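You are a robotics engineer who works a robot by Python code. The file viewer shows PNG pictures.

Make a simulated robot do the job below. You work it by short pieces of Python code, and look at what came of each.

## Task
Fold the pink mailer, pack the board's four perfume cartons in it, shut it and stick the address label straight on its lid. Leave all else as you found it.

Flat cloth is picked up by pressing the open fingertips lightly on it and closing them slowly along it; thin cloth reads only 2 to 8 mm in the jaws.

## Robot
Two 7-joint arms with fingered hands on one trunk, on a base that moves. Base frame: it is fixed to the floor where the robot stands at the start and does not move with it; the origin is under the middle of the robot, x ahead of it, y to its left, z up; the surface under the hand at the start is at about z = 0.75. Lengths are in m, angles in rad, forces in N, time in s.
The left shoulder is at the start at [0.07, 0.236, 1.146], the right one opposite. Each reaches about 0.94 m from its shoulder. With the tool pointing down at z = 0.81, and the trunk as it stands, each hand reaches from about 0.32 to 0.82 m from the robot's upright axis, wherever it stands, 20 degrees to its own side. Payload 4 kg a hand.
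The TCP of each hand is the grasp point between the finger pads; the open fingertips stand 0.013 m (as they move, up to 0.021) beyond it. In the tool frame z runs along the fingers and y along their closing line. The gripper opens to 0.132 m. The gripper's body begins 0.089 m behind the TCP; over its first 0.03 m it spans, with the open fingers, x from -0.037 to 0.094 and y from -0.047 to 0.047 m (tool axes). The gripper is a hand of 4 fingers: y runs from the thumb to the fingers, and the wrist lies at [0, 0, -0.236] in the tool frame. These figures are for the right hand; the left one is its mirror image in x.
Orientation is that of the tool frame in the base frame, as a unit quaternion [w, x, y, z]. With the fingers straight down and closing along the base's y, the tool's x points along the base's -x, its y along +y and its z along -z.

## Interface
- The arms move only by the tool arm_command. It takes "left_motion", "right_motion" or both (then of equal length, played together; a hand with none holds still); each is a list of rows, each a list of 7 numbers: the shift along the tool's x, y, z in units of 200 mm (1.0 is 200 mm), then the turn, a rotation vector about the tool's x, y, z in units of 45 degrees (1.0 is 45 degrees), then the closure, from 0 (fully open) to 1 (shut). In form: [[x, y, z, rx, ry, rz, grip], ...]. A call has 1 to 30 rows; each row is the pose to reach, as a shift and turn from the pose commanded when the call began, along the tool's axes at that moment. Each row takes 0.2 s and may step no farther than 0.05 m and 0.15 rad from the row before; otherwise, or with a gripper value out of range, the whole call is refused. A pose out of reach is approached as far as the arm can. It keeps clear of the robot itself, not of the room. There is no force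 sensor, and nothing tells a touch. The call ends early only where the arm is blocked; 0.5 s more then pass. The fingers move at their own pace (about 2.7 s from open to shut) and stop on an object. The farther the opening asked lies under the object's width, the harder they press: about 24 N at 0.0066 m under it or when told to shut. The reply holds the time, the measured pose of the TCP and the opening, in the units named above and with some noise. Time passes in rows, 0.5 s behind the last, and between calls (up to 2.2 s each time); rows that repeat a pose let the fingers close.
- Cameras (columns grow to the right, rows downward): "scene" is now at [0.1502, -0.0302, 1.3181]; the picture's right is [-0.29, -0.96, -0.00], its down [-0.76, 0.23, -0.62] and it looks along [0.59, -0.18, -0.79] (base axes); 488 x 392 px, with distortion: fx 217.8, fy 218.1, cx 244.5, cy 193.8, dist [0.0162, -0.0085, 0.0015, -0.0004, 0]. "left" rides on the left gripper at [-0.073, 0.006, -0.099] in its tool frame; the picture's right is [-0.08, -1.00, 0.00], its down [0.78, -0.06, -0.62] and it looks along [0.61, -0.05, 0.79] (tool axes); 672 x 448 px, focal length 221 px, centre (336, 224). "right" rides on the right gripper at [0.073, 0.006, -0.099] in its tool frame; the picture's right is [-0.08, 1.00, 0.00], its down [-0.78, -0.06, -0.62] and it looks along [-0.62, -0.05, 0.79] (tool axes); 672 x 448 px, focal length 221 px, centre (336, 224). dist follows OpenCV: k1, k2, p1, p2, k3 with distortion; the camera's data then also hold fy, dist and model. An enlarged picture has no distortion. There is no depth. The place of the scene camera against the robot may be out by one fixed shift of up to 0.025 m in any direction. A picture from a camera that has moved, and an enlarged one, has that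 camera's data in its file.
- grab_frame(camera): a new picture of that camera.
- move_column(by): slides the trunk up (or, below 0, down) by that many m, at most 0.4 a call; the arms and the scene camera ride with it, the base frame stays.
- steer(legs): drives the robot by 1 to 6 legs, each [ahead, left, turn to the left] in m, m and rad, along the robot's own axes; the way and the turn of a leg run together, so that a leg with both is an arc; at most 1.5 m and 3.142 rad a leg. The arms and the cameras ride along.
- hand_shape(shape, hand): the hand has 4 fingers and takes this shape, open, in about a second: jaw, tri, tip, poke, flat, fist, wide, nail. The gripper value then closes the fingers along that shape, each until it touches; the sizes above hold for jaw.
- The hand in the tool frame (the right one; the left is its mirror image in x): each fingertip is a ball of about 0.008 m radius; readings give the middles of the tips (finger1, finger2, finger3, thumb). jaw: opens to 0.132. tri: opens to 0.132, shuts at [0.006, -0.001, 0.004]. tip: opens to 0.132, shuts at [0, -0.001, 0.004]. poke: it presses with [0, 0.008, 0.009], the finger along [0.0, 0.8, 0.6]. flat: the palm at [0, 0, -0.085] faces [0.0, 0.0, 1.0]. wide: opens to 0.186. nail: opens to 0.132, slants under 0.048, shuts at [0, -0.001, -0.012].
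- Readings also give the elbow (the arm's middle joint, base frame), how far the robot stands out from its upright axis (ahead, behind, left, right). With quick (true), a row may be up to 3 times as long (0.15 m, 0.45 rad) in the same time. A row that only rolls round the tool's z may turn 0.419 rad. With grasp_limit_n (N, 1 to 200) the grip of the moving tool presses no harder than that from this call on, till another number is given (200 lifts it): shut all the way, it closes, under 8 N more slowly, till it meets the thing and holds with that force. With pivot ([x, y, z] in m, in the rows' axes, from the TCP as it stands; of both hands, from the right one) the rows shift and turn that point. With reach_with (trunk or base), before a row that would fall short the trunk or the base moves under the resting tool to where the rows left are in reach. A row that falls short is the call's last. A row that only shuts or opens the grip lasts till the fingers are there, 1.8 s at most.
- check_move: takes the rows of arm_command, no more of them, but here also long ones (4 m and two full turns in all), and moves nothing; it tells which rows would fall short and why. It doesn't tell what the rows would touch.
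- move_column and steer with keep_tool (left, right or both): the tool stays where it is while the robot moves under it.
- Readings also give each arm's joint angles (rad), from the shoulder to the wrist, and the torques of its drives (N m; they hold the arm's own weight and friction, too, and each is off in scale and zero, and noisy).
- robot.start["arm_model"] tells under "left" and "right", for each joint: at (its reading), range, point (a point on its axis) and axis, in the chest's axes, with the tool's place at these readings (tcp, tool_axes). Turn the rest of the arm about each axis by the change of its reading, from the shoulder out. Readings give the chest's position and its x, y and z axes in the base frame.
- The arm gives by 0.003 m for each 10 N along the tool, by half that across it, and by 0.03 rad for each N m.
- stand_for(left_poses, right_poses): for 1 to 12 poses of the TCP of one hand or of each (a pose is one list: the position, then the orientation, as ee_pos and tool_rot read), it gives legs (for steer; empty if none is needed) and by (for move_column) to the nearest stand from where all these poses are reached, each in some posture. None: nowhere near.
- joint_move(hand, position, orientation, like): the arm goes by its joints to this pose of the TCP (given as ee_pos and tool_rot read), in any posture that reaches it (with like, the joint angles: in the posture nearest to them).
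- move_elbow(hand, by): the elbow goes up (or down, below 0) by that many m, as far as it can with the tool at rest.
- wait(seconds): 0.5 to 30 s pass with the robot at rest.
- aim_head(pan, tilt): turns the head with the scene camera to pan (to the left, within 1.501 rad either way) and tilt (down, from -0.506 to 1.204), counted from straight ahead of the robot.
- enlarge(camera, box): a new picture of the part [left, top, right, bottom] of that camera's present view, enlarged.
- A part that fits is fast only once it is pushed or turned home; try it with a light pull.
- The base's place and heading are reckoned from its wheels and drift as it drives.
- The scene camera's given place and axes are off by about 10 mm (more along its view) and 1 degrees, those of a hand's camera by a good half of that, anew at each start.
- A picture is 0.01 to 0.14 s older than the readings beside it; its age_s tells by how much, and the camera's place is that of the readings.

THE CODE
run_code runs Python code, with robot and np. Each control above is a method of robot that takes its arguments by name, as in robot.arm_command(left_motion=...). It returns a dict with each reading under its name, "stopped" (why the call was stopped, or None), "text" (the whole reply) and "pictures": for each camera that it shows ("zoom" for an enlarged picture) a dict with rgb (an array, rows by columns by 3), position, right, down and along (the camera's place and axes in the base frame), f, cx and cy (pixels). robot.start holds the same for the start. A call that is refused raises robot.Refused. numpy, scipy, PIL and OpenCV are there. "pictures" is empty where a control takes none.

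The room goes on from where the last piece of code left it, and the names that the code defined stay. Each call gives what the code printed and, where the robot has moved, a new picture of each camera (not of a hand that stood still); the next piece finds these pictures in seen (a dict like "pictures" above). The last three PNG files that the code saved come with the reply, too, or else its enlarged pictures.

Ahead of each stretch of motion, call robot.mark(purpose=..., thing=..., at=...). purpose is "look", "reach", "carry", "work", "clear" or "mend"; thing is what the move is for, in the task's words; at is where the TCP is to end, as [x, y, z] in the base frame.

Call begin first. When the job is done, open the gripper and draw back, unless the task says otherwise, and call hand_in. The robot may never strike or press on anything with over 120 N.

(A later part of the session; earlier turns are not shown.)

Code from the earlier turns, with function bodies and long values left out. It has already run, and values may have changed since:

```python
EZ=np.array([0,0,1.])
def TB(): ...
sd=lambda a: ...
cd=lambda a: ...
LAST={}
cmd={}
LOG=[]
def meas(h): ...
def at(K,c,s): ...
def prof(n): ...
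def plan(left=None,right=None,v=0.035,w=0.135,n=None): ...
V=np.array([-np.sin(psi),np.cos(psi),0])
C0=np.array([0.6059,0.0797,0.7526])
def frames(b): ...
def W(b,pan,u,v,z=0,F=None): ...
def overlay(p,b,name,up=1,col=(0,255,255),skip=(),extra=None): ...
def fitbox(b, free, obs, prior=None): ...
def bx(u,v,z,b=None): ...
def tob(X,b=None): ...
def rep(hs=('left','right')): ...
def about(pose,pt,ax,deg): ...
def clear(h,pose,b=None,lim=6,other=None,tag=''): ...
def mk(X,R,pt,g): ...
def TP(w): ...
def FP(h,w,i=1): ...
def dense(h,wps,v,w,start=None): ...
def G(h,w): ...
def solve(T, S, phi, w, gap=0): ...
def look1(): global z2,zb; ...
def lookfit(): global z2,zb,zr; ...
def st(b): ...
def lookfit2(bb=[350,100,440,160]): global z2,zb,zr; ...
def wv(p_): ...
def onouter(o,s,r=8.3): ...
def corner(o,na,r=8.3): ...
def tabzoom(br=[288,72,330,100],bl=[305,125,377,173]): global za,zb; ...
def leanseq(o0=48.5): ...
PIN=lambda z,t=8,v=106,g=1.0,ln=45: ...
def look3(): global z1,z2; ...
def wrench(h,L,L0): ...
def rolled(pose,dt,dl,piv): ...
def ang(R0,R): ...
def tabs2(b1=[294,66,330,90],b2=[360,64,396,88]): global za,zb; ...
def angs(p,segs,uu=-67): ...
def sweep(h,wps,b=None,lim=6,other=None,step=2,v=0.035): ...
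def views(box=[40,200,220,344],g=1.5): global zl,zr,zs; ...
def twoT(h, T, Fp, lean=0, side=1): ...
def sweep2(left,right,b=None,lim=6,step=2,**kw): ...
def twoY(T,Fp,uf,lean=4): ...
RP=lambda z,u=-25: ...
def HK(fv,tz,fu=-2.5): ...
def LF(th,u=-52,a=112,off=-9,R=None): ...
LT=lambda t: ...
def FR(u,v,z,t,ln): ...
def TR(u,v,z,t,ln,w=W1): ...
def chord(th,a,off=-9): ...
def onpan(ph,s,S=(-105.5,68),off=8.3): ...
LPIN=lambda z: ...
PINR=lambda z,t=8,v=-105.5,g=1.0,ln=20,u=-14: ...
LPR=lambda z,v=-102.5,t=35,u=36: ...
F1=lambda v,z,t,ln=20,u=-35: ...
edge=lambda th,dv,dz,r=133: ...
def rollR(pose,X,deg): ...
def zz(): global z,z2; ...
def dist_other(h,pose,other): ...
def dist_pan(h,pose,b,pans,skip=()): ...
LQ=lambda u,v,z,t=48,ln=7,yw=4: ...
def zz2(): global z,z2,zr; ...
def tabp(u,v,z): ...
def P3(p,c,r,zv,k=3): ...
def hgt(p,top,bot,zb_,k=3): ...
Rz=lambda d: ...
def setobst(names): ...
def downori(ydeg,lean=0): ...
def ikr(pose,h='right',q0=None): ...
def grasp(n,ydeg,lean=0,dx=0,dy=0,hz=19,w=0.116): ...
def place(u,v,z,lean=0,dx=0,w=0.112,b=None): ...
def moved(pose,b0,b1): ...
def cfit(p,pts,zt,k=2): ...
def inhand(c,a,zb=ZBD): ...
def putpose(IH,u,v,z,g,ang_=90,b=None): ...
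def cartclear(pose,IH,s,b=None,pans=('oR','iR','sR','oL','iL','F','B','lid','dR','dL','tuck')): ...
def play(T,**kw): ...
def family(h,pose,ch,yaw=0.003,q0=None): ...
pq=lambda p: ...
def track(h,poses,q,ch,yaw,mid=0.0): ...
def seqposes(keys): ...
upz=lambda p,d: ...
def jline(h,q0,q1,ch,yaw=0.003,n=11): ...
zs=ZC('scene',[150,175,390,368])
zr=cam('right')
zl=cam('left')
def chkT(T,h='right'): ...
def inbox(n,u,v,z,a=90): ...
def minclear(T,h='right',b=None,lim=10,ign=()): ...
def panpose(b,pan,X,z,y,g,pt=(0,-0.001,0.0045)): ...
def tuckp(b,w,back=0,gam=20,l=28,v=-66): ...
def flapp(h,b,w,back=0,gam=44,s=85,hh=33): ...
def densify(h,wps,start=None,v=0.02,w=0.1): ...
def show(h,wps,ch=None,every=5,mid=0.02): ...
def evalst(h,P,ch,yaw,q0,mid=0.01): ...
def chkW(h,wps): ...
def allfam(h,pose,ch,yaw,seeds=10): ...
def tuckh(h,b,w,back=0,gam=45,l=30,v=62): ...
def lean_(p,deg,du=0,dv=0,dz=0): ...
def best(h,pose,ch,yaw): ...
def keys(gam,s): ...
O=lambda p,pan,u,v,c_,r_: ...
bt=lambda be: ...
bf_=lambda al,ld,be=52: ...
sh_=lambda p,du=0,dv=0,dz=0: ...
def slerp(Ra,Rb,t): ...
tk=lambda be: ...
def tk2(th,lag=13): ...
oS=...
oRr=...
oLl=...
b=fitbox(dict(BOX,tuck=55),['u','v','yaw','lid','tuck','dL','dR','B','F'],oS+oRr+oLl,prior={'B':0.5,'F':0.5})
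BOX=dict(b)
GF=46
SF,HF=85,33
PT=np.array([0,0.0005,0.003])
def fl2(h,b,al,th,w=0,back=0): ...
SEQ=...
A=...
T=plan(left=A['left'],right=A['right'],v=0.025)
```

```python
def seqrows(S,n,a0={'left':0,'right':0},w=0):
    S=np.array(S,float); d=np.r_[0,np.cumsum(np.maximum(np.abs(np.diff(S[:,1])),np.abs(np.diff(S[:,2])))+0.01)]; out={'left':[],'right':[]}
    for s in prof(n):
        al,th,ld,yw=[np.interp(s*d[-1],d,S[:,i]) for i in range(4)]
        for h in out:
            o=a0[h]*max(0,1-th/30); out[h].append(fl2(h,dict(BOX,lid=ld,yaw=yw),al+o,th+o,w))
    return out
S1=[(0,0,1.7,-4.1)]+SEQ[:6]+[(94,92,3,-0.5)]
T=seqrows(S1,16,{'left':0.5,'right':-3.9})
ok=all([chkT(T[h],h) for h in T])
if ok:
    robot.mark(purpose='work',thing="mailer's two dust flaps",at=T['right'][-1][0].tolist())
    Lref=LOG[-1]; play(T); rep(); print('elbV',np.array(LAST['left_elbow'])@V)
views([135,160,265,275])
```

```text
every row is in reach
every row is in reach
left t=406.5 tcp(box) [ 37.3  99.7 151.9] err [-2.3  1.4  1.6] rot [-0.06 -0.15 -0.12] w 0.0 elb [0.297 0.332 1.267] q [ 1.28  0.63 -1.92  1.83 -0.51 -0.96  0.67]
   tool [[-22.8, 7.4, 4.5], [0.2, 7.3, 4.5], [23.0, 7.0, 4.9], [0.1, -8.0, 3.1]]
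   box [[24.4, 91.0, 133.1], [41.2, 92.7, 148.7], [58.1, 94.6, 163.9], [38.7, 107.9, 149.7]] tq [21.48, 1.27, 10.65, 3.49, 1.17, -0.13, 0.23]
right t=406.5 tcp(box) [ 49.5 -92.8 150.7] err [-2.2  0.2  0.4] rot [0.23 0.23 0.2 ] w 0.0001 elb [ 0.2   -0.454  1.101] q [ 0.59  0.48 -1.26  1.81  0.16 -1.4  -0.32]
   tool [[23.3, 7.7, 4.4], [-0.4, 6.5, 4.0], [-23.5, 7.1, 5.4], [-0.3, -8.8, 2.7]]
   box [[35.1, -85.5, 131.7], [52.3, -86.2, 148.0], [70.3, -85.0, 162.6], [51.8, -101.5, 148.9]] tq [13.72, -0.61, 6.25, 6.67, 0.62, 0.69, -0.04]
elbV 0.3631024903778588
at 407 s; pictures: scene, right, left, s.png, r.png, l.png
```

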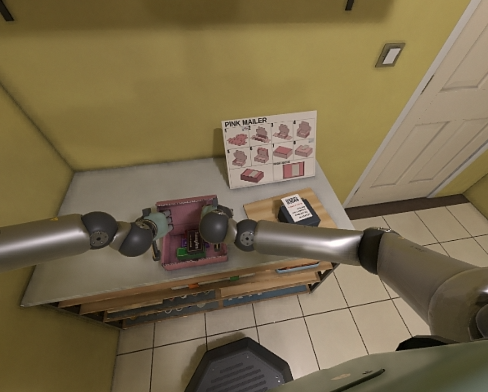

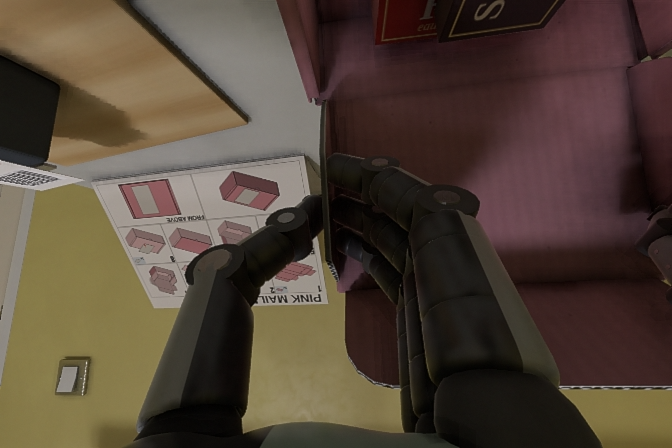

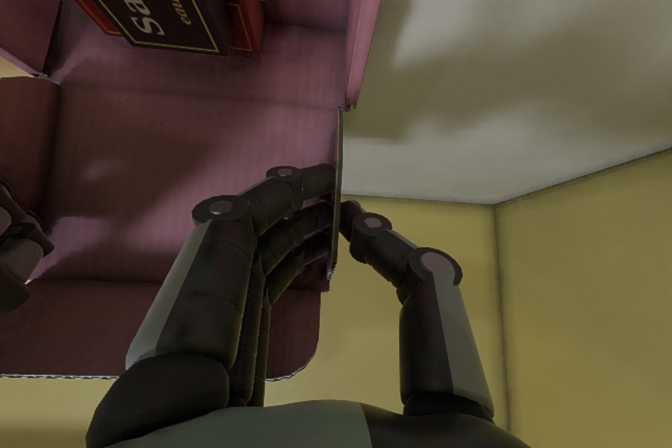

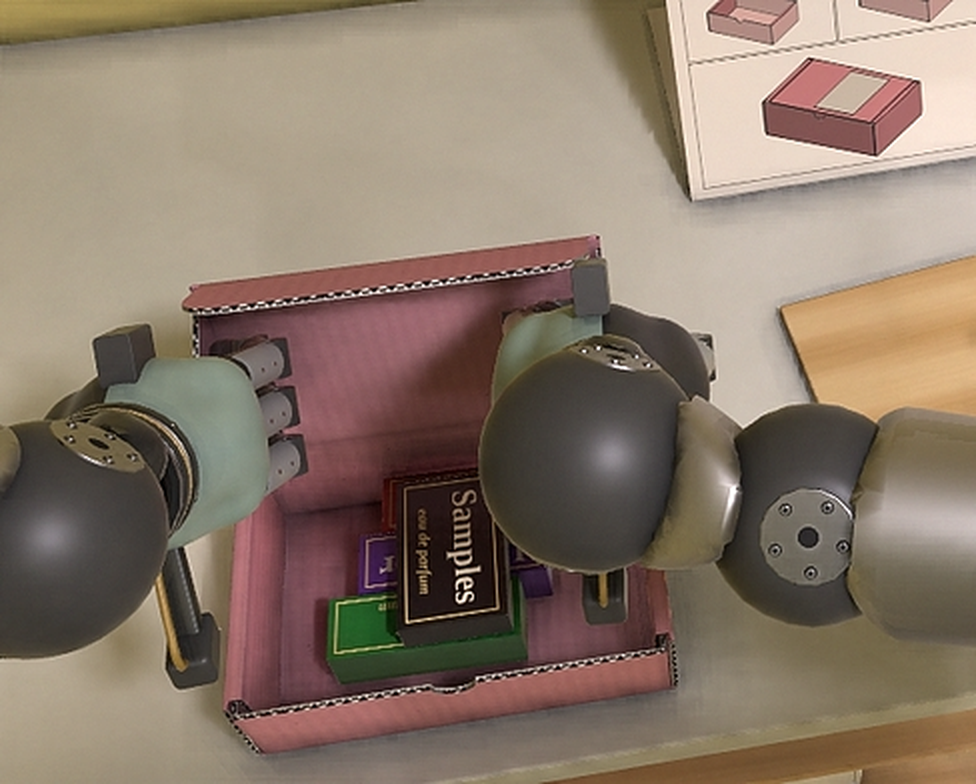

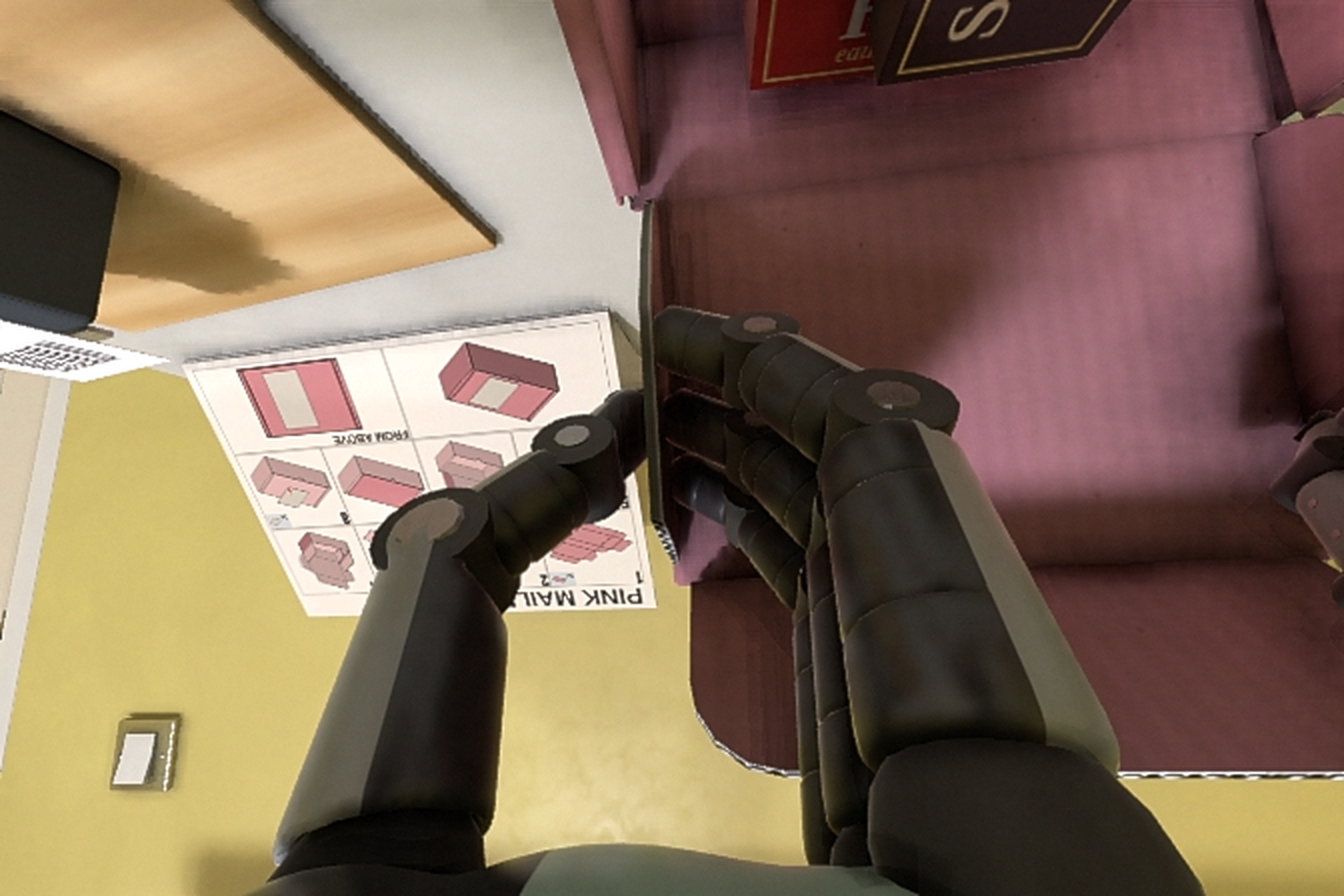

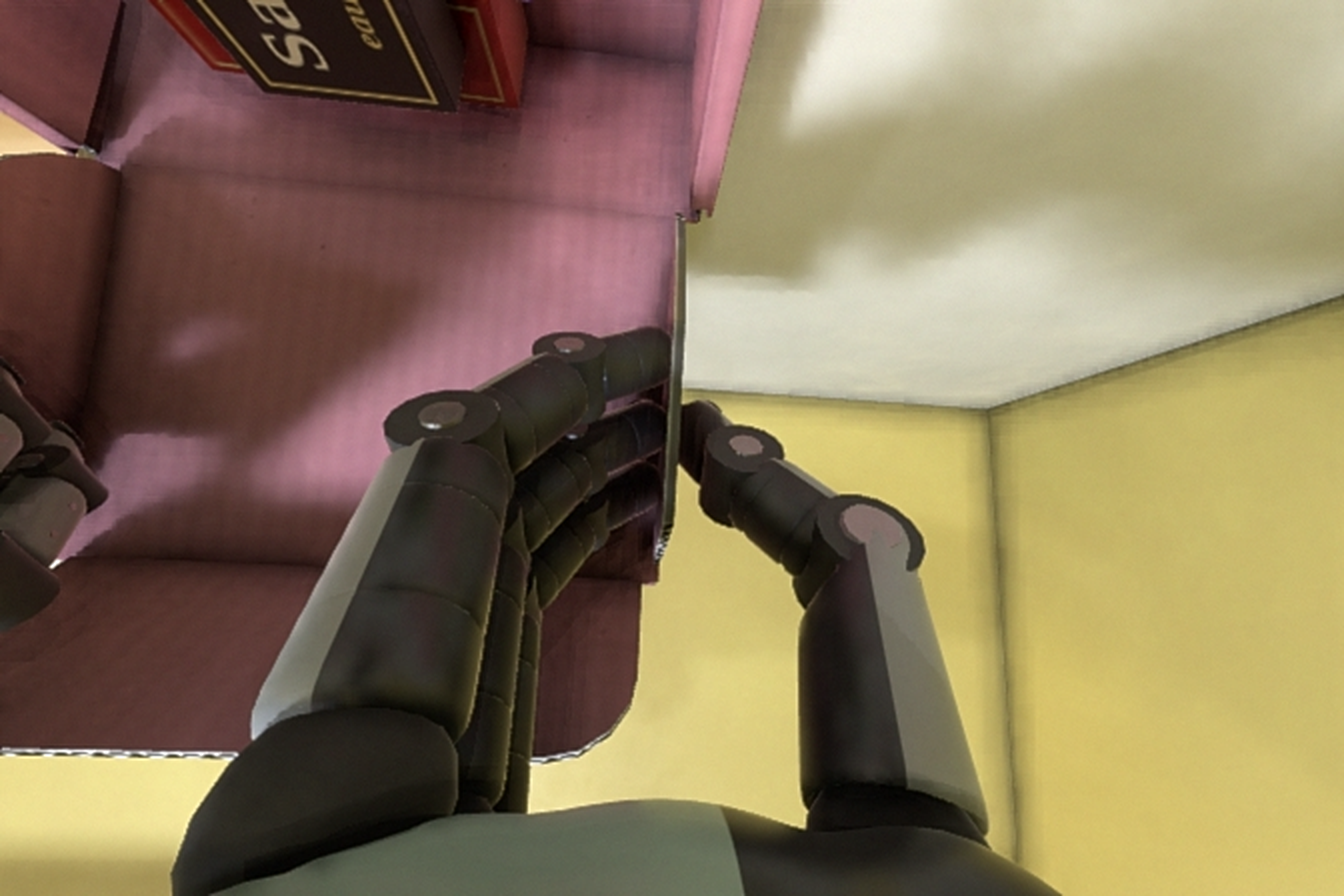

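```python
oS=[O(zs,'lid',266,-97.5,598,237),O(zs,'lid',266,97.5,191,286),O(zs,'F',-132,105.3,233,718),O(zs,'F',-132,-105.3,669,647),O(zs,'base',-69,108,260,755),O(zs,'base',-69,-108,676,687),O(zs,'tuck',323,73,217,308)]
oRr=[O(zr,'lid',266,-97.5,676,584),O(zr,'dR',240,-151.5,658,522),O(zr,'lid',131.5,-97.5,650,202),O(zr,'lid',131.5,97.5,1257,135),O(zr,'tuck',305,-92.5,691,686),O(zr,'tuck',323,-73,772,771),O(zr,'dR',189,-151.5,646,310)]
oLl=[O(zl,'lid',266,97.5,657,583),O(zl,'dL',240,151.5,669,524),O(zl,'lid',131.5,97.5,680,217),O(zl,'lid',131.5,-97.5,121,169),O(zl,'tuck',305,92.5,637,680),O(zl,'tuck',323,73,556,760),O(zl,'dL',189,151.5,680,325)]
b=fitbox(dict(BOX,dL=90,dR=90,yaw=-0.5,lid=3),['u','v','yaw','lid','tuck','dL','dR','B','F'],oS+oRr+oLl,prior={'B':0.5,'F':0.5})
for nme,ob,f in (('R',oRr,'dR'),('L',oLl,'dL')):
    print(nme); fitbox(b,['u','v','yaw',f],ob)
overlay(zs,b,'s.png',2); overlay(zr,b,'r.png',2); overlay(zl,b,'l.png',2);
for h in cmd: print(h,np.round(tob(meas(h)[0]+meas(h)[1]@PT,b),1), wrench(h,LOG[-1],Lref)[2])
```

```text
{'u': -104.2, 'v': -150.7, 'yaw': 0.1, 'lid': -0.8, 'tuck': 54.6, 'dL': 89.5, 'dR': 91.3, 'B': 84.6, 'F': 85.4} res [1.1 0.7 0.7 1.2 1.5 0.6 1.4 3.3 2.1 1.6 4.6 0.4 4.6 4.6 0.6 2.  1.1 1.5
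 3.9 0.9 2.3]
R
{'u': -104.5, 'v': -151.0, 'yaw': 0.0, 'dR': 91.8} res [3.1 2.1 1.  4.9 0.9 4.  5.1]
L
{'u': -103.6, 'v': -150.7, 'yaw': 0.0, 'dL': 89.5} res [0.7 2.  1.5 0.8 3.4 1.6 1.8]
left [ 50.3  97.3 149.7] [ 17.5   3.  -17.3]
right [ 48.3 -94.6 148.5] [ 7.9 -2.2 -1.3]
at 407 s; pictures: s.png, r.png, l.png
```

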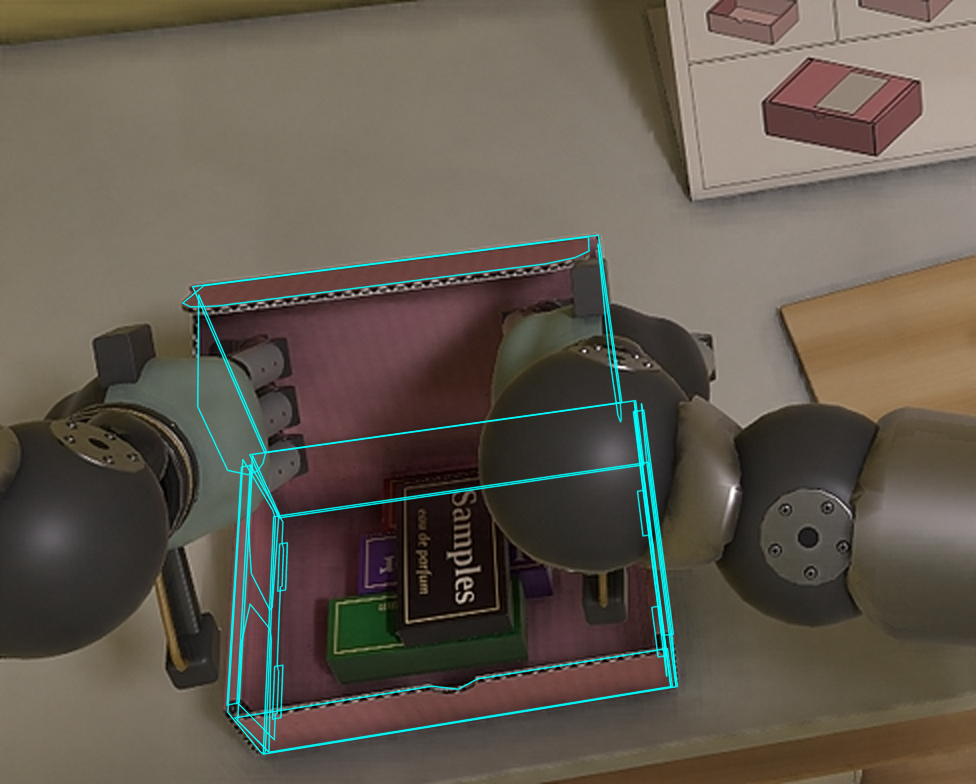

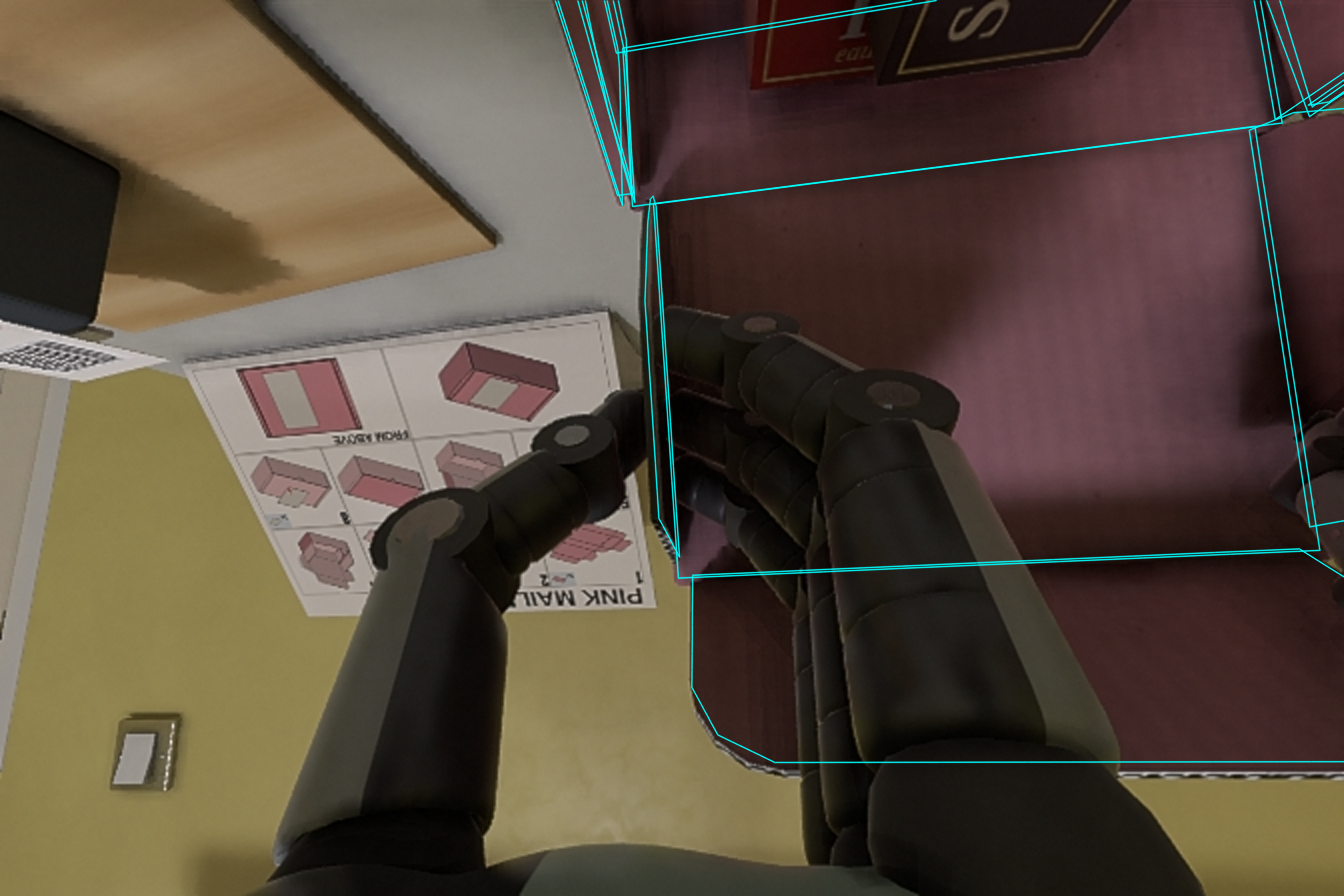

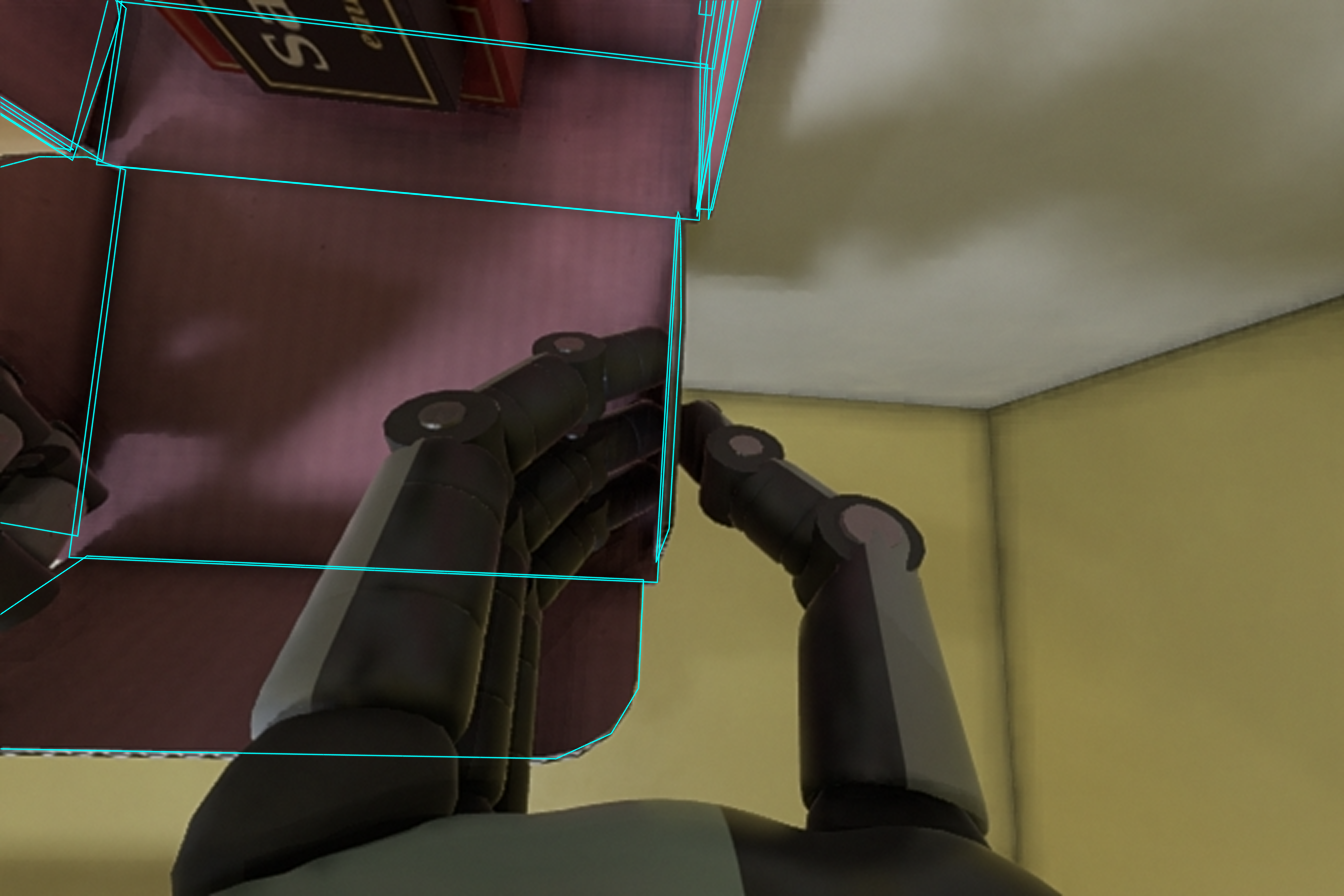

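```python
bM=dict(BOX,lid=3,yaw=-0.5)
H0={h:fl2(h,bM,99 if h=='left' else 98,96,0) for h in cmd}
BOX=dict(b)
for n,(u_,v_,z_,a_) in dict(rose=(46.6,-10.6,1,90),lav=(12.8,2,1,90),lily=(-22,17.9,1,90),samp=(6,-2,32,0)).items(): inbox(n,u_,v_,z_,a_)
setobst(['rose','lav','lily','samp'])
ub_=W(BOX,'base',1000,0)-W(BOX,'base',0,0); vb_=W(BOX,'base',0,1000)-W(BOX,'base',0,0)
hp=W(BOX,'B',131.5,0,0)
tl=lambda h,d:about(H0[h],hp,vb_,-d)
DM=42
T={h:[tl(h,3)]+[tl(h,3+(DM-3)*s) for s in prof(9)] for h in cmd}
for h in cmd:
    T[h]=[at(*dense(h,[T[h][0]],0.03,0.13),0.5*dense(h,[T[h][0]],0.03,0.13)[1][-1])]+T[h]
    clear(h,T[h][-1],dict(BOX,lid=BOX['lid']+DM,dL=95,dR=95),16,tag=h)
ok=all([chkT(T[h],h) for h in T])
if ok:
    robot.mark(purpose='work',thing="mailer's lid and dust flaps",at=T['right'][-1][0].tolist())
    Lref=LOG[-1]; play(T); rep(); print('elbV',np.array(LAST['left_elbow'])@V)
views([135,160,265,275])
```

```text
left [-3, 93, 112] f3T-lid:5 f3p-tuck:16 f1T-dL:1 f2T-dL:0 f3T-dL:0 thT-dL:-1
right [-4, -93, 111] f3T-lid:7 f1T-dR:1 f2T-dR:1 f3T-dR:0 thT-dR:-1
every row is in reach
every row is in reach
left t=409.5 tcp(box) [ -4.5  93.  113.6] err [-1.8 -0.5  1.7] rot [-0.03  0.1  -0.25] w 0.0 elb [0.171 0.267 1.078] q [ 0.54  0.42 -1.94  1.35  1.46 -0.54 -0.72]
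   tool [[-23.4, 6.9, 5.2], [0.2, 7.3, 4.5], [23.0, 7.0, 4.9], [0.1, -8.0, 3.1]]
   box [[-1.0, 84.9, 90.3], [0.5, 86.0, 113.8], [3.0, 87.8, 136.4], [-1.9, 101.1, 112.9]] tq [14.4, 1.89, 5.64, 4.81, 1.93, 1.12, 0.25]
right t=409.5 tcp(box) [ -4.5 -94.  111.3] err [-0.4 -1.3  0.8] rot [0.11 0.23 0.07] w 0.0001 elb [ 0.31  -0.291  1.185] q [ 1.11 -0.03 -2.58  1.46 -0.01 -1.88  1.15]
   tool [[23.3, 7.7, 4.4], [-0.4, 6.5, 4.0], [-22.7, 6.3, 5.5], [-0.3, -8.8, 2.7]]
   box [[-1.7, -84.8, 88.3], [0.0, -87.9, 111.8], [3.6, -90.1, 133.7], [-2.6, -103.0, 110.7]] tq [14.01, -2.3, 3.83, 1.22, 0.36, -0.42, 0.02]
elbV 0.28515742428574176
at 409 s; pictures: scene, right, left, s.png, r.png, l.png
```

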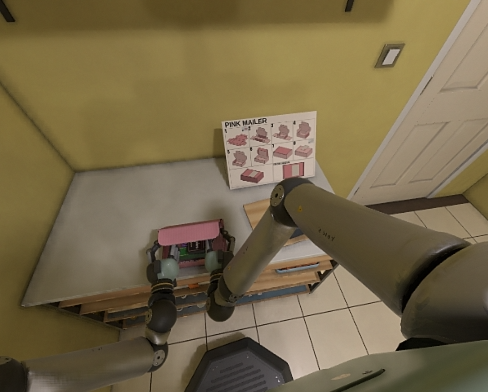

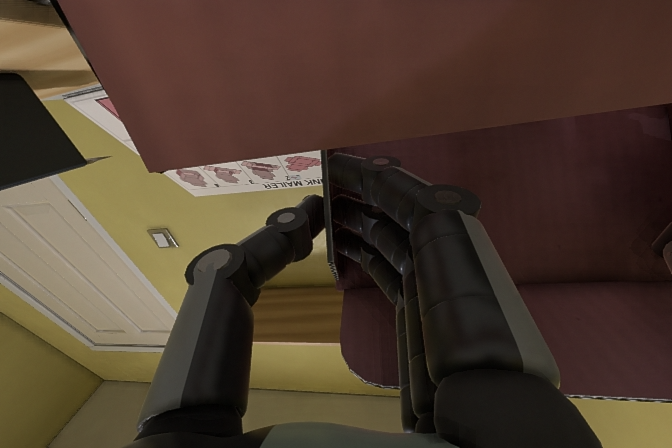

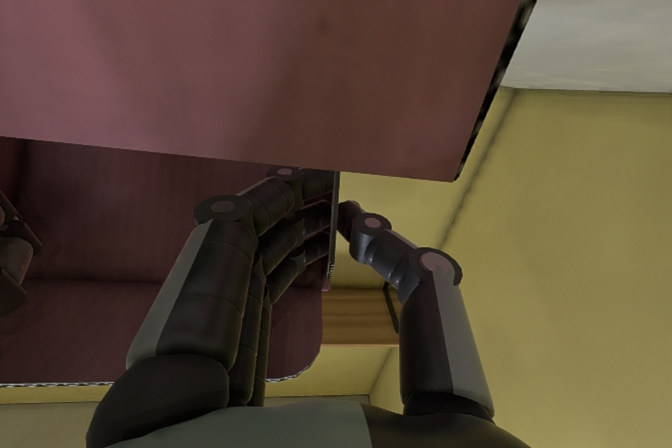

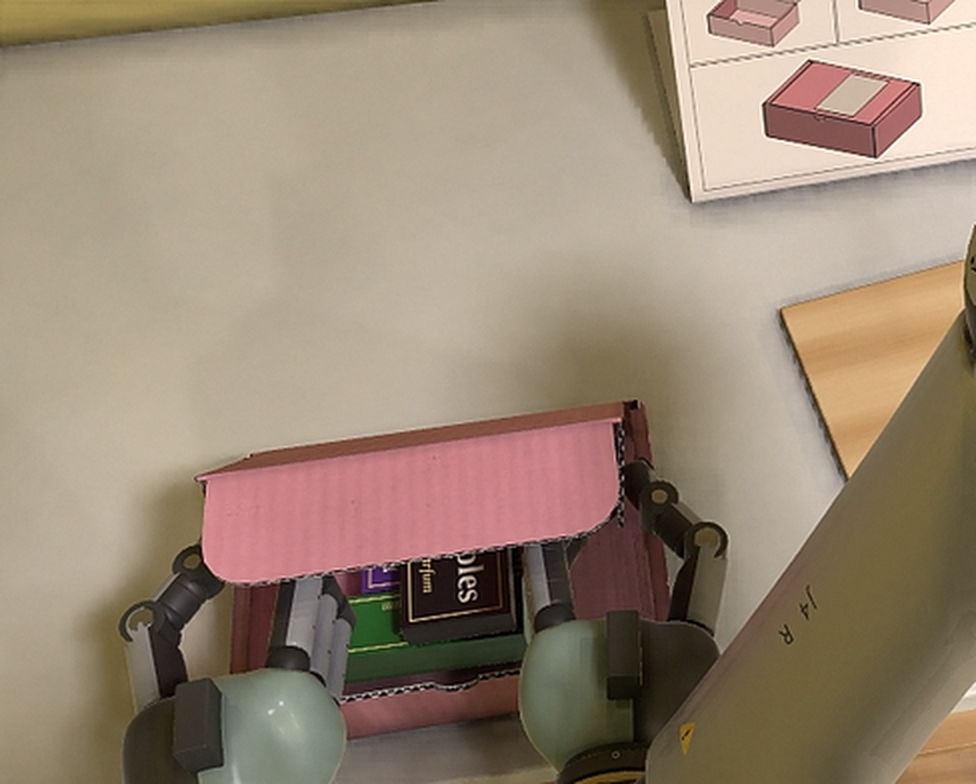

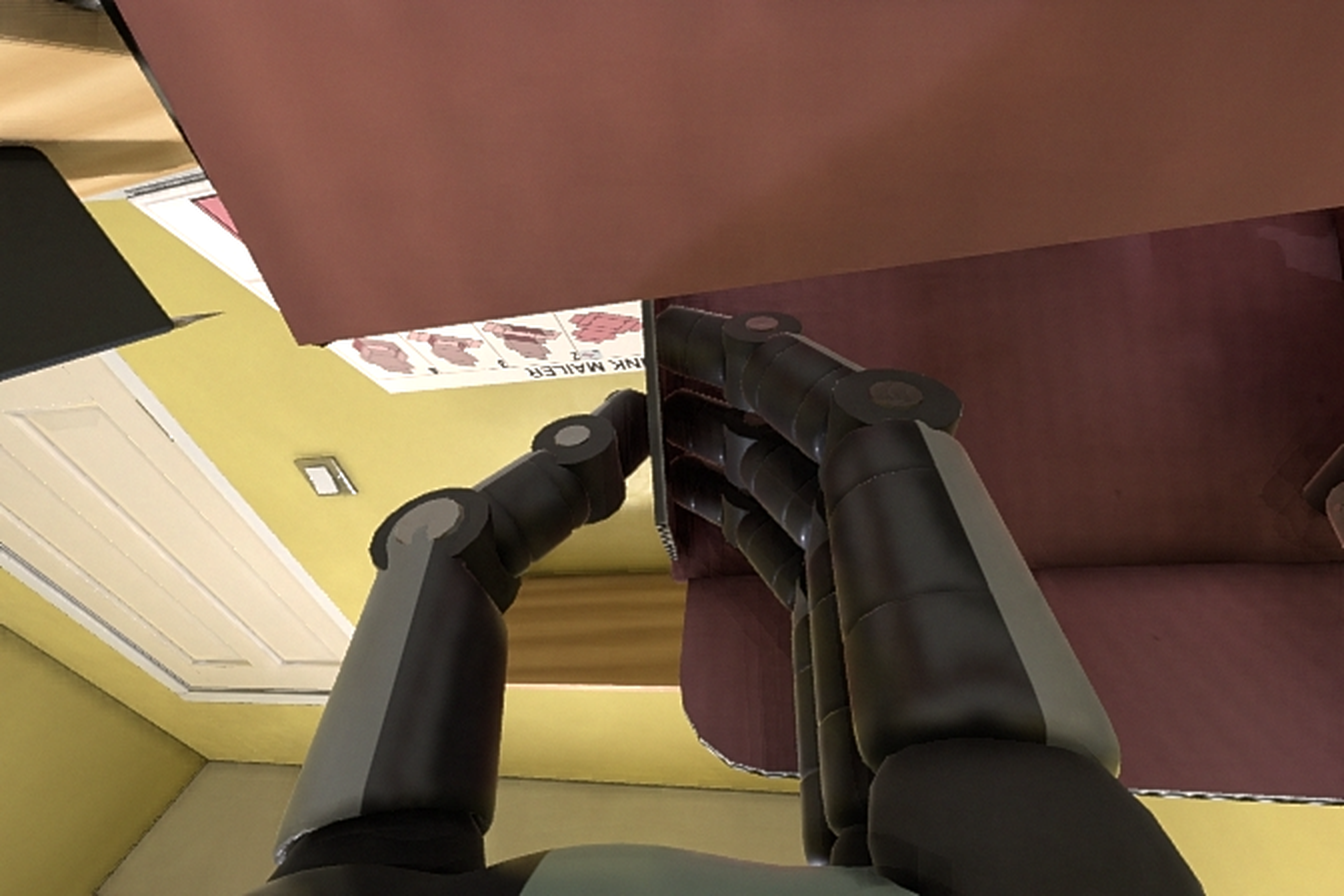

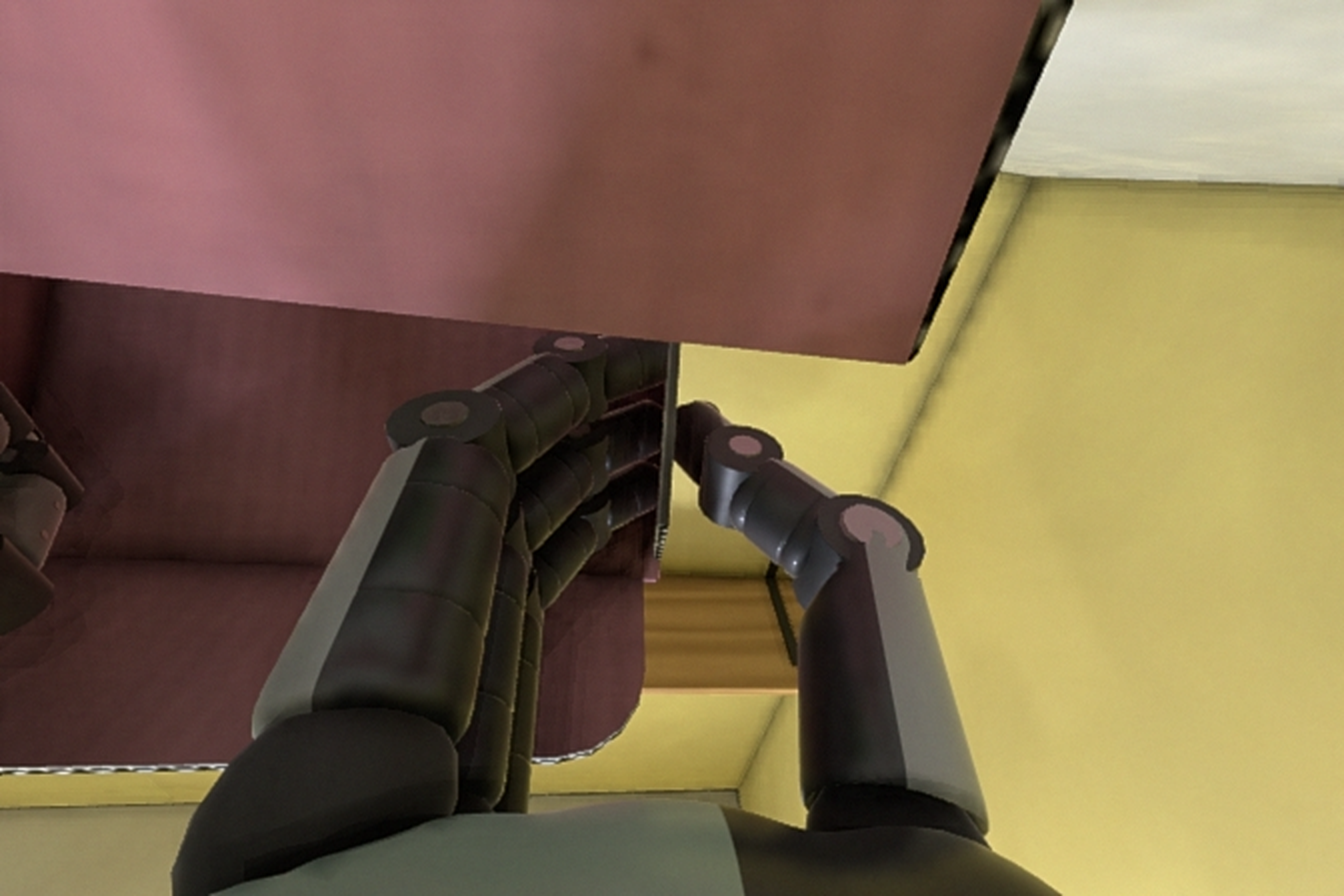

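```python
oS=[O(zs,'lid',266,-97.5,622,419),O(zs,'lid',266,97.5,196,479),O(zs,'lid',131.5,97.5,252,455),O(zs,'B',131.5,-105.3,638,402),O(zs,'tuck',323,73,246,584),O(zs,'tuck',323,-73,575,536),O(zs,'F',-132,11,425,688),O(zs,'F',-132,-11,477,680)]
oRr=[O(zr,'lid',266,-97.5,673,580),O(zr,'dR',240,-151.5,661,523),O(zr,'F',-132,-105.3,300,345),O(zr,'tuck',323,-73,765,775)]
oLl=[O(zl,'lid',266,97.5,657,582),O(zl,'dL',240,151.5,665,524),O(zl,'F',-132,105.3,908,363),O(zl,'tuck',323,73,556,762)]
b=fitbox(dict(BOX,dL=95,dR=95,lid=41),['u','v','yaw','lid','tuck','dL','dR','B','F'],oS+oRr+oLl,prior={'B':0.2,'F':0.3})
overlay(zs,b,'s.png',2); overlay(zr,b,'r.png',2); overlay(zl,b,'l.png',2);
for h in cmd: print(h,np.round(tob(meas(h)[0]+meas(h)[1]@PT,b),1), np.round(tob(W(b,'dL' if h=='left' else 'dR',131.5+SF,(97.5+HF)*(1 if h=='left' else -1),-1),b),1))
```

```text
{'u': -94.1, 'v': -152.3, 'yaw': -1.1, 'lid': 31.0, 'tuck': 54.7, 'dL': 93.8, 'dR': 96.5, 'B': 94.2, 'F': 75.8} res [ 2.6  2.3 10.2  2.2  0.8  3.1  4.2  0.9  0.9  0.3  0.9  1.3  2.1  0.7
  1.6  4.6]
left [-13.5  94.  113.3] [-11.5  95.5 112. ]
right [ -9.7 -92.4 111. ] [-11.4 -94.  112.1]
at 409 s; pictures: s.png, r.png, l.png
```

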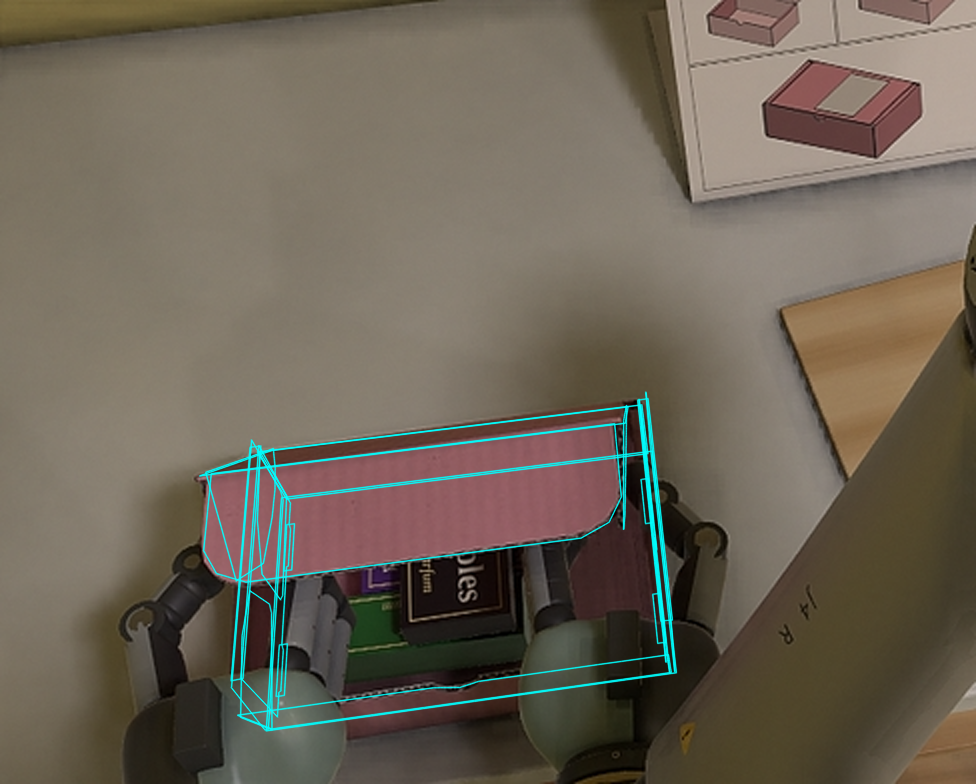

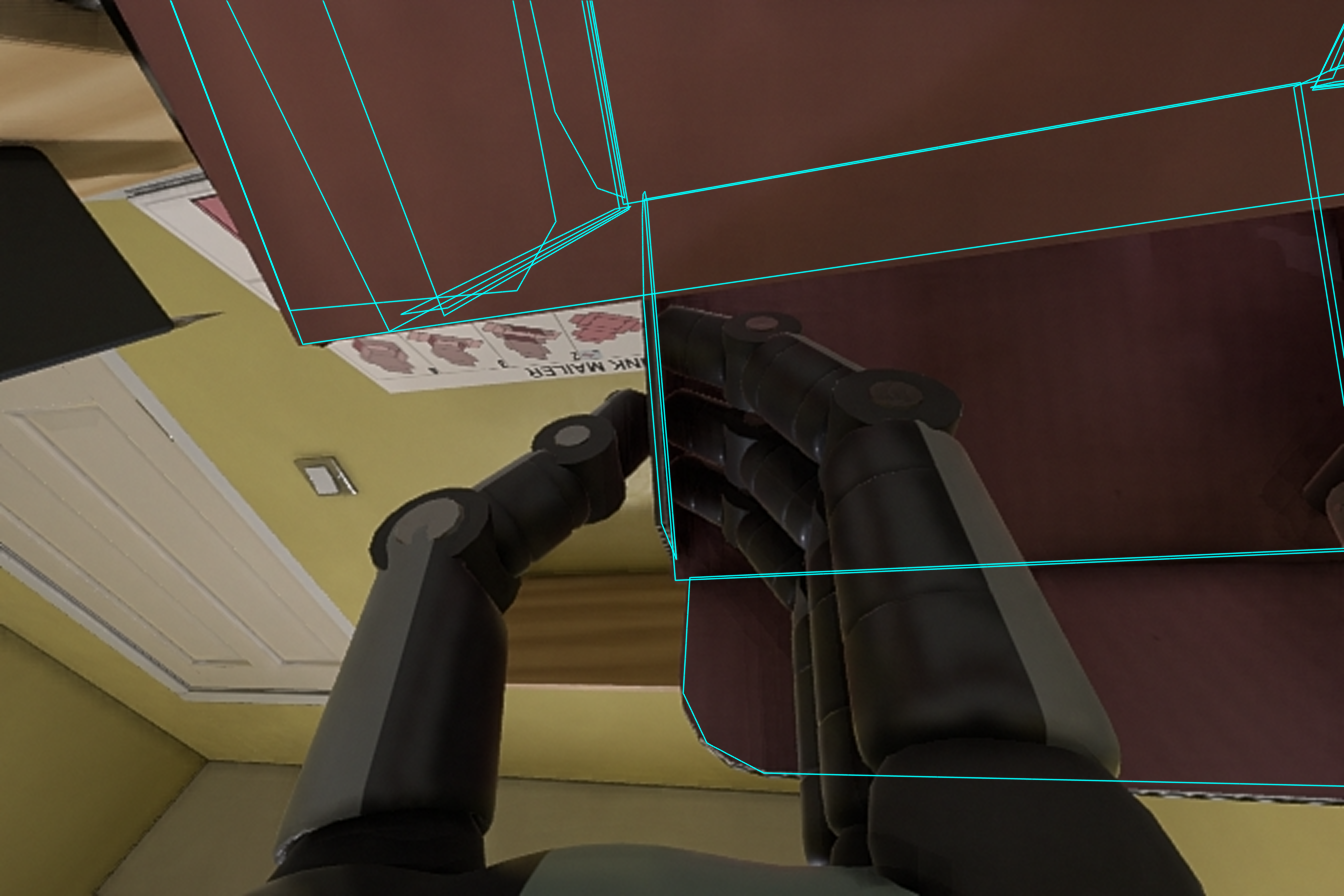

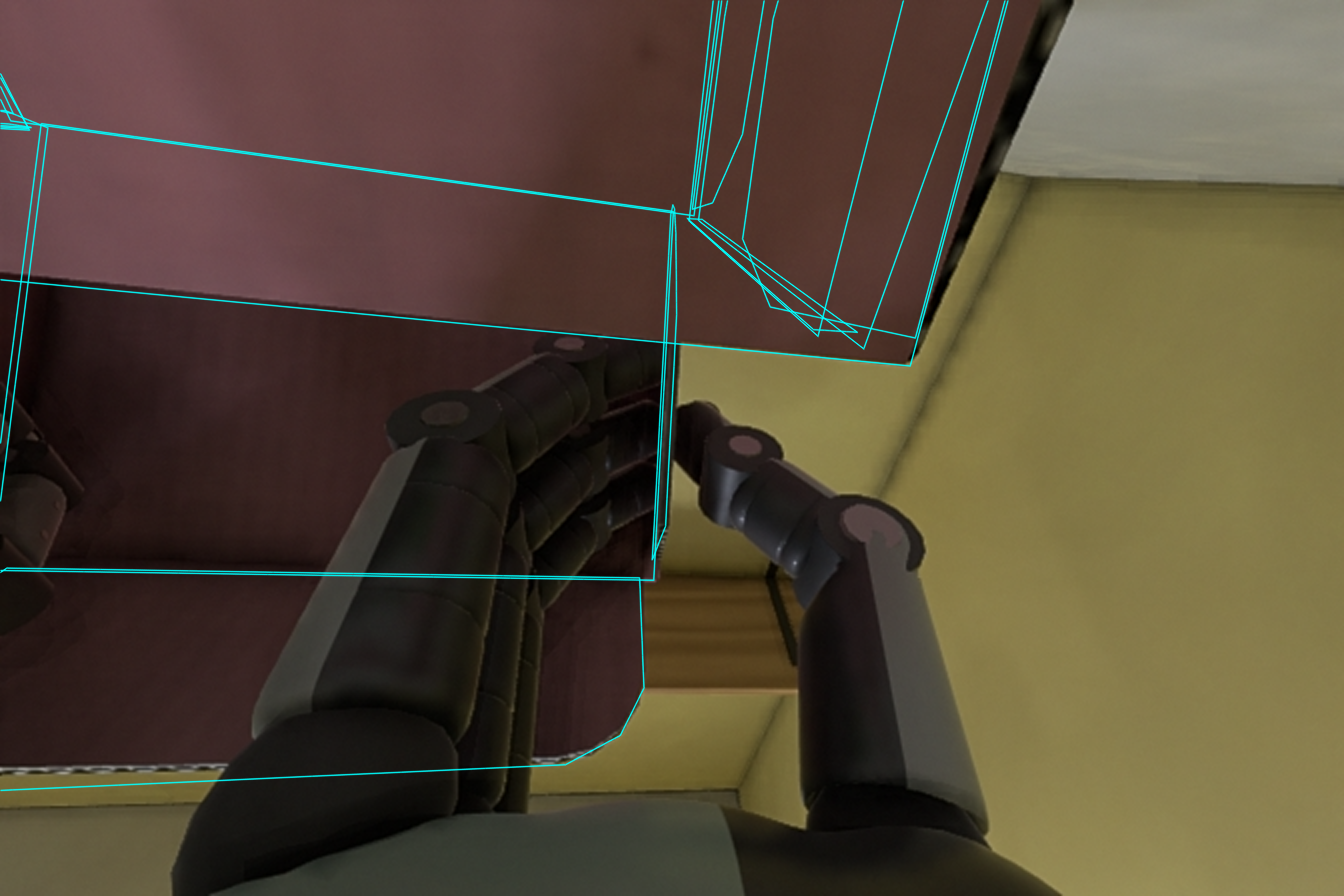

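```python
BOX=dict(BOX,lid=41.0,dL=94,dR=96,yaw=-0.3,v=-151.2)
b=fitbox(BOX,['lid','tuck'],oS[:2]+oS[3:]+oRr+oLl)
ub_=W(BOX,'base',1000,0)-W(BOX,'base',0,0); vb_=W(BOX,'base',0,1000)-W(BOX,'base',0,0)
bl=lambda ph,be,b=None:dict(b or BOX,lid=180-ph-(b or BOX)['B'],tuck=be,dL=88,dR=88)
def dipori(dip): 
    z=ub_*cd(dip)-EZ*sd(dip); y=-ub_*sd(dip)-EZ*cd(dip); return np.c_[np.cross(y,z),y,z]
def cg(ph,be,l,dip,w,off=0,v0=0,r=8.8):
    X=W(bl(ph,be),'tuck',266+l,v0,-2-r-off); return mk(X,dipori(dip),FP('left',w,1),G('left',w))
def lidloc(X,b): return (np.linalg.inv(frames(b)['lid'])@np.r_[(X-C0)@TB()*1000,1])[:3]-[131.5,0,0]
WC=0.052
print(TP(WC),FP('left',WC,1))
for ph,be,l,dip in ((54,55,44,86),(52,65,43,86),(48,80,41,86),(43,92,38,86),(39,101,36,86),(30,101,36,77),(21,101,36,68)):
    p=cg(ph,be,l,dip,WC); b_=bl(ph,be)
    print((ph,be),'thumb in lid',np.round(lidloc(p[0]+p[1]@TP(WC),b_),1),'tip',np.round(tob(W(b_,'tuck',323,0,-1)),1)); clear('left',p,b_,12)
print(np.round(tob(W(BOX,'F',-132,50,0)),1))
```

```text
{'lid': 40.8, 'tuck': 54.0} res [ 1.1  0.7  0.2  0.5  2.6  4.1  0.8  3.   3.1 15.3  3.6  0.5  1.9 11.8
  5.9]
[ 0.    -0.036  0.004] [0.    0.034 0.005]
(54, 55) thumb in lid [131.7   0.  -30.4] tip [-61.2  -0.  169.4]
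 [-15, 0, 187] f1T-tuck:1 f2T-tuck:1 f3T-tuck:1
(52, 65) thumb in lid [123.4   0.  -24.6] tip [-63.5  -0.  154.8]
 [-19, 0, 175] f1T-tuck:1 f2T-tuck:1 f3T-tuck:1
(48, 80) thumb in lid [109.2   0.  -17.9] tip [-63.6  -0.  131.3]
 [-22, 0, 155] thT-lid:7 f1T-tuck:1 f2T-tuck:1 f3T-tuck:1
(43, 92) thumb in lid [ 96.2  -0.  -14.4] tip [-61.    0.  110.3]
 [-22, 0, 138] thT-lid:4 f1T-tuck:1 f2T-tuck:1 f3T-tuck:1
(39, 101) thumb in lid [ 86.9   0.  -12. ] tip [-56.6   0.   95.8]
 [-22, 0, 126] thT-lid:1 f1T-tuck:1 f2T-tuck:1 f3T-tuck:1
(30, 101) thumb in lid [ 86.9   0.  -12. ] tip [-60.3  -0.   74.8]
 [-31, 0, 110] thT-lid:1 f1T-tuck:1 f2T-tuck:1 f3T-tuck:1
(21, 101) thumb in lid [ 86.9  -0.  -12. ] tip [-60.8  -0.   53.5]
 [-37, 0, 93] f1T-F:7 f2T-F:10 f3T-F:7 thT-lid:1 f1T-tuck:1 f2T-tuck:1 f3T-tuck:1
[-73.3  50.   62.1]
at 409 s; pictures: none, as the robot has not moved
```

```python
pl=tuple(cmd['left']); bN=dict(BOX,dL=88)
O1=(pl[0],pl[1],G('left',0.024))
E=cg(54,54.5,44,86,WC,off=10,v0=5)
w1=(pl[0]-pl[1][:,2]*0.05+vb_*0.002,pl[1],G('left',0.03),0.025)
w2=(bx(-98,88,150),slerp(pl[1],E[1],0.22),G('left',0.04))
w3=(bx(-85,55,205),slerp(pl[1],E[1],0.6),G('left',WC))
w4=(bx(-35,15,212),slerp(pl[1],E[1],0.92),G('left',WC))
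K,c_=dense('left',[w1,w2,w3,w4,E],0.035,0.135,start=O1); n=int(np.ceil(c_[-1]))+1
T={'left':[O1]+[at(K,c_,s*c_[-1]) for s in prof(n)]}
print(len(T['left']),minclear(T['left'],'left',bN,12))
print([int(dist_other('left',p,cmd['right'])[0]) for p in T['left']])
chkT(T['left'],'left')
cgs=[cg(*a,WC) for a in ((54,55,44,86),(48,80,41,86),(39,101,36,86),(21,101,36,68),(12,90,20,84))]
chkW('left',[w1[:3],w2,w3,w4,E]+cgs)
r=evalst('left',T['left'],np.array(LAST['chest position']),0.004,LAST['left_joint angles'],0.0); print(r[0],np.round(r[1],2)); print(np.round(r[4]@V,2))
prr=tuple(cmd['right'])
r1=(prr[0]-prr[1][:,2]*0.05,prr[1],prr[2]); 
chkW('right',[r1,sh_(r1,-10,-70,20)]);
```

```text
[-3, 94, 112] f3T-lid:5 thT-dL:8
 [-15, 93, 113] thT-dL:8
 [-39, 93, 115] thT-dL:9
 [-71, 90, 130] f3T-tuck:11
 [-15, 5, 197] f1T-tuck:10 f2T-tuck:10 f3T-tuck:10
20 5
[40, 40, 43, 56, 70, 72, 74, 72, 68, 66, 65, 66, 68, 64, 61, 59, 58, 56, 46, 40]
every row is in reach
left every row is in reach
left fingertips at the last pose, as now bent (base frame): [[0.444, -0.031, 0.828], [0.441, -0.053, 0.828], [0.438, -0.076, 0.828], [0.455, -0.055, 0.831]]
1.6142032869250736e-14 [1.5  0.64 0.62 0.25 0.02 1.11 1.79]
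[0.28 0.29 0.29 0.31 0.34 0.37 0.39 0.41 0.42 0.44 0.44 0.44 0.43 0.41
 0.39 0.37 0.34 0.31 0.27 0.25]
right right hand would fall short: row 2 (row 2: joint 3, 6 at its end (1 is at the shoulder); short by 0.06 m and 0.0 rad; another posture of the arm reaches the last pose; with reach_with the robot looks for a place from which the rows are in reach)
right fingertips at the last pose, as now bent (base frame): [[0.407, -0.2, 0.865], [0.409, -0.202, 0.888], [0.411, -0.206, 0.911], [0.405, -0.217, 0.887]]
at 409 s; pictures: scene
```

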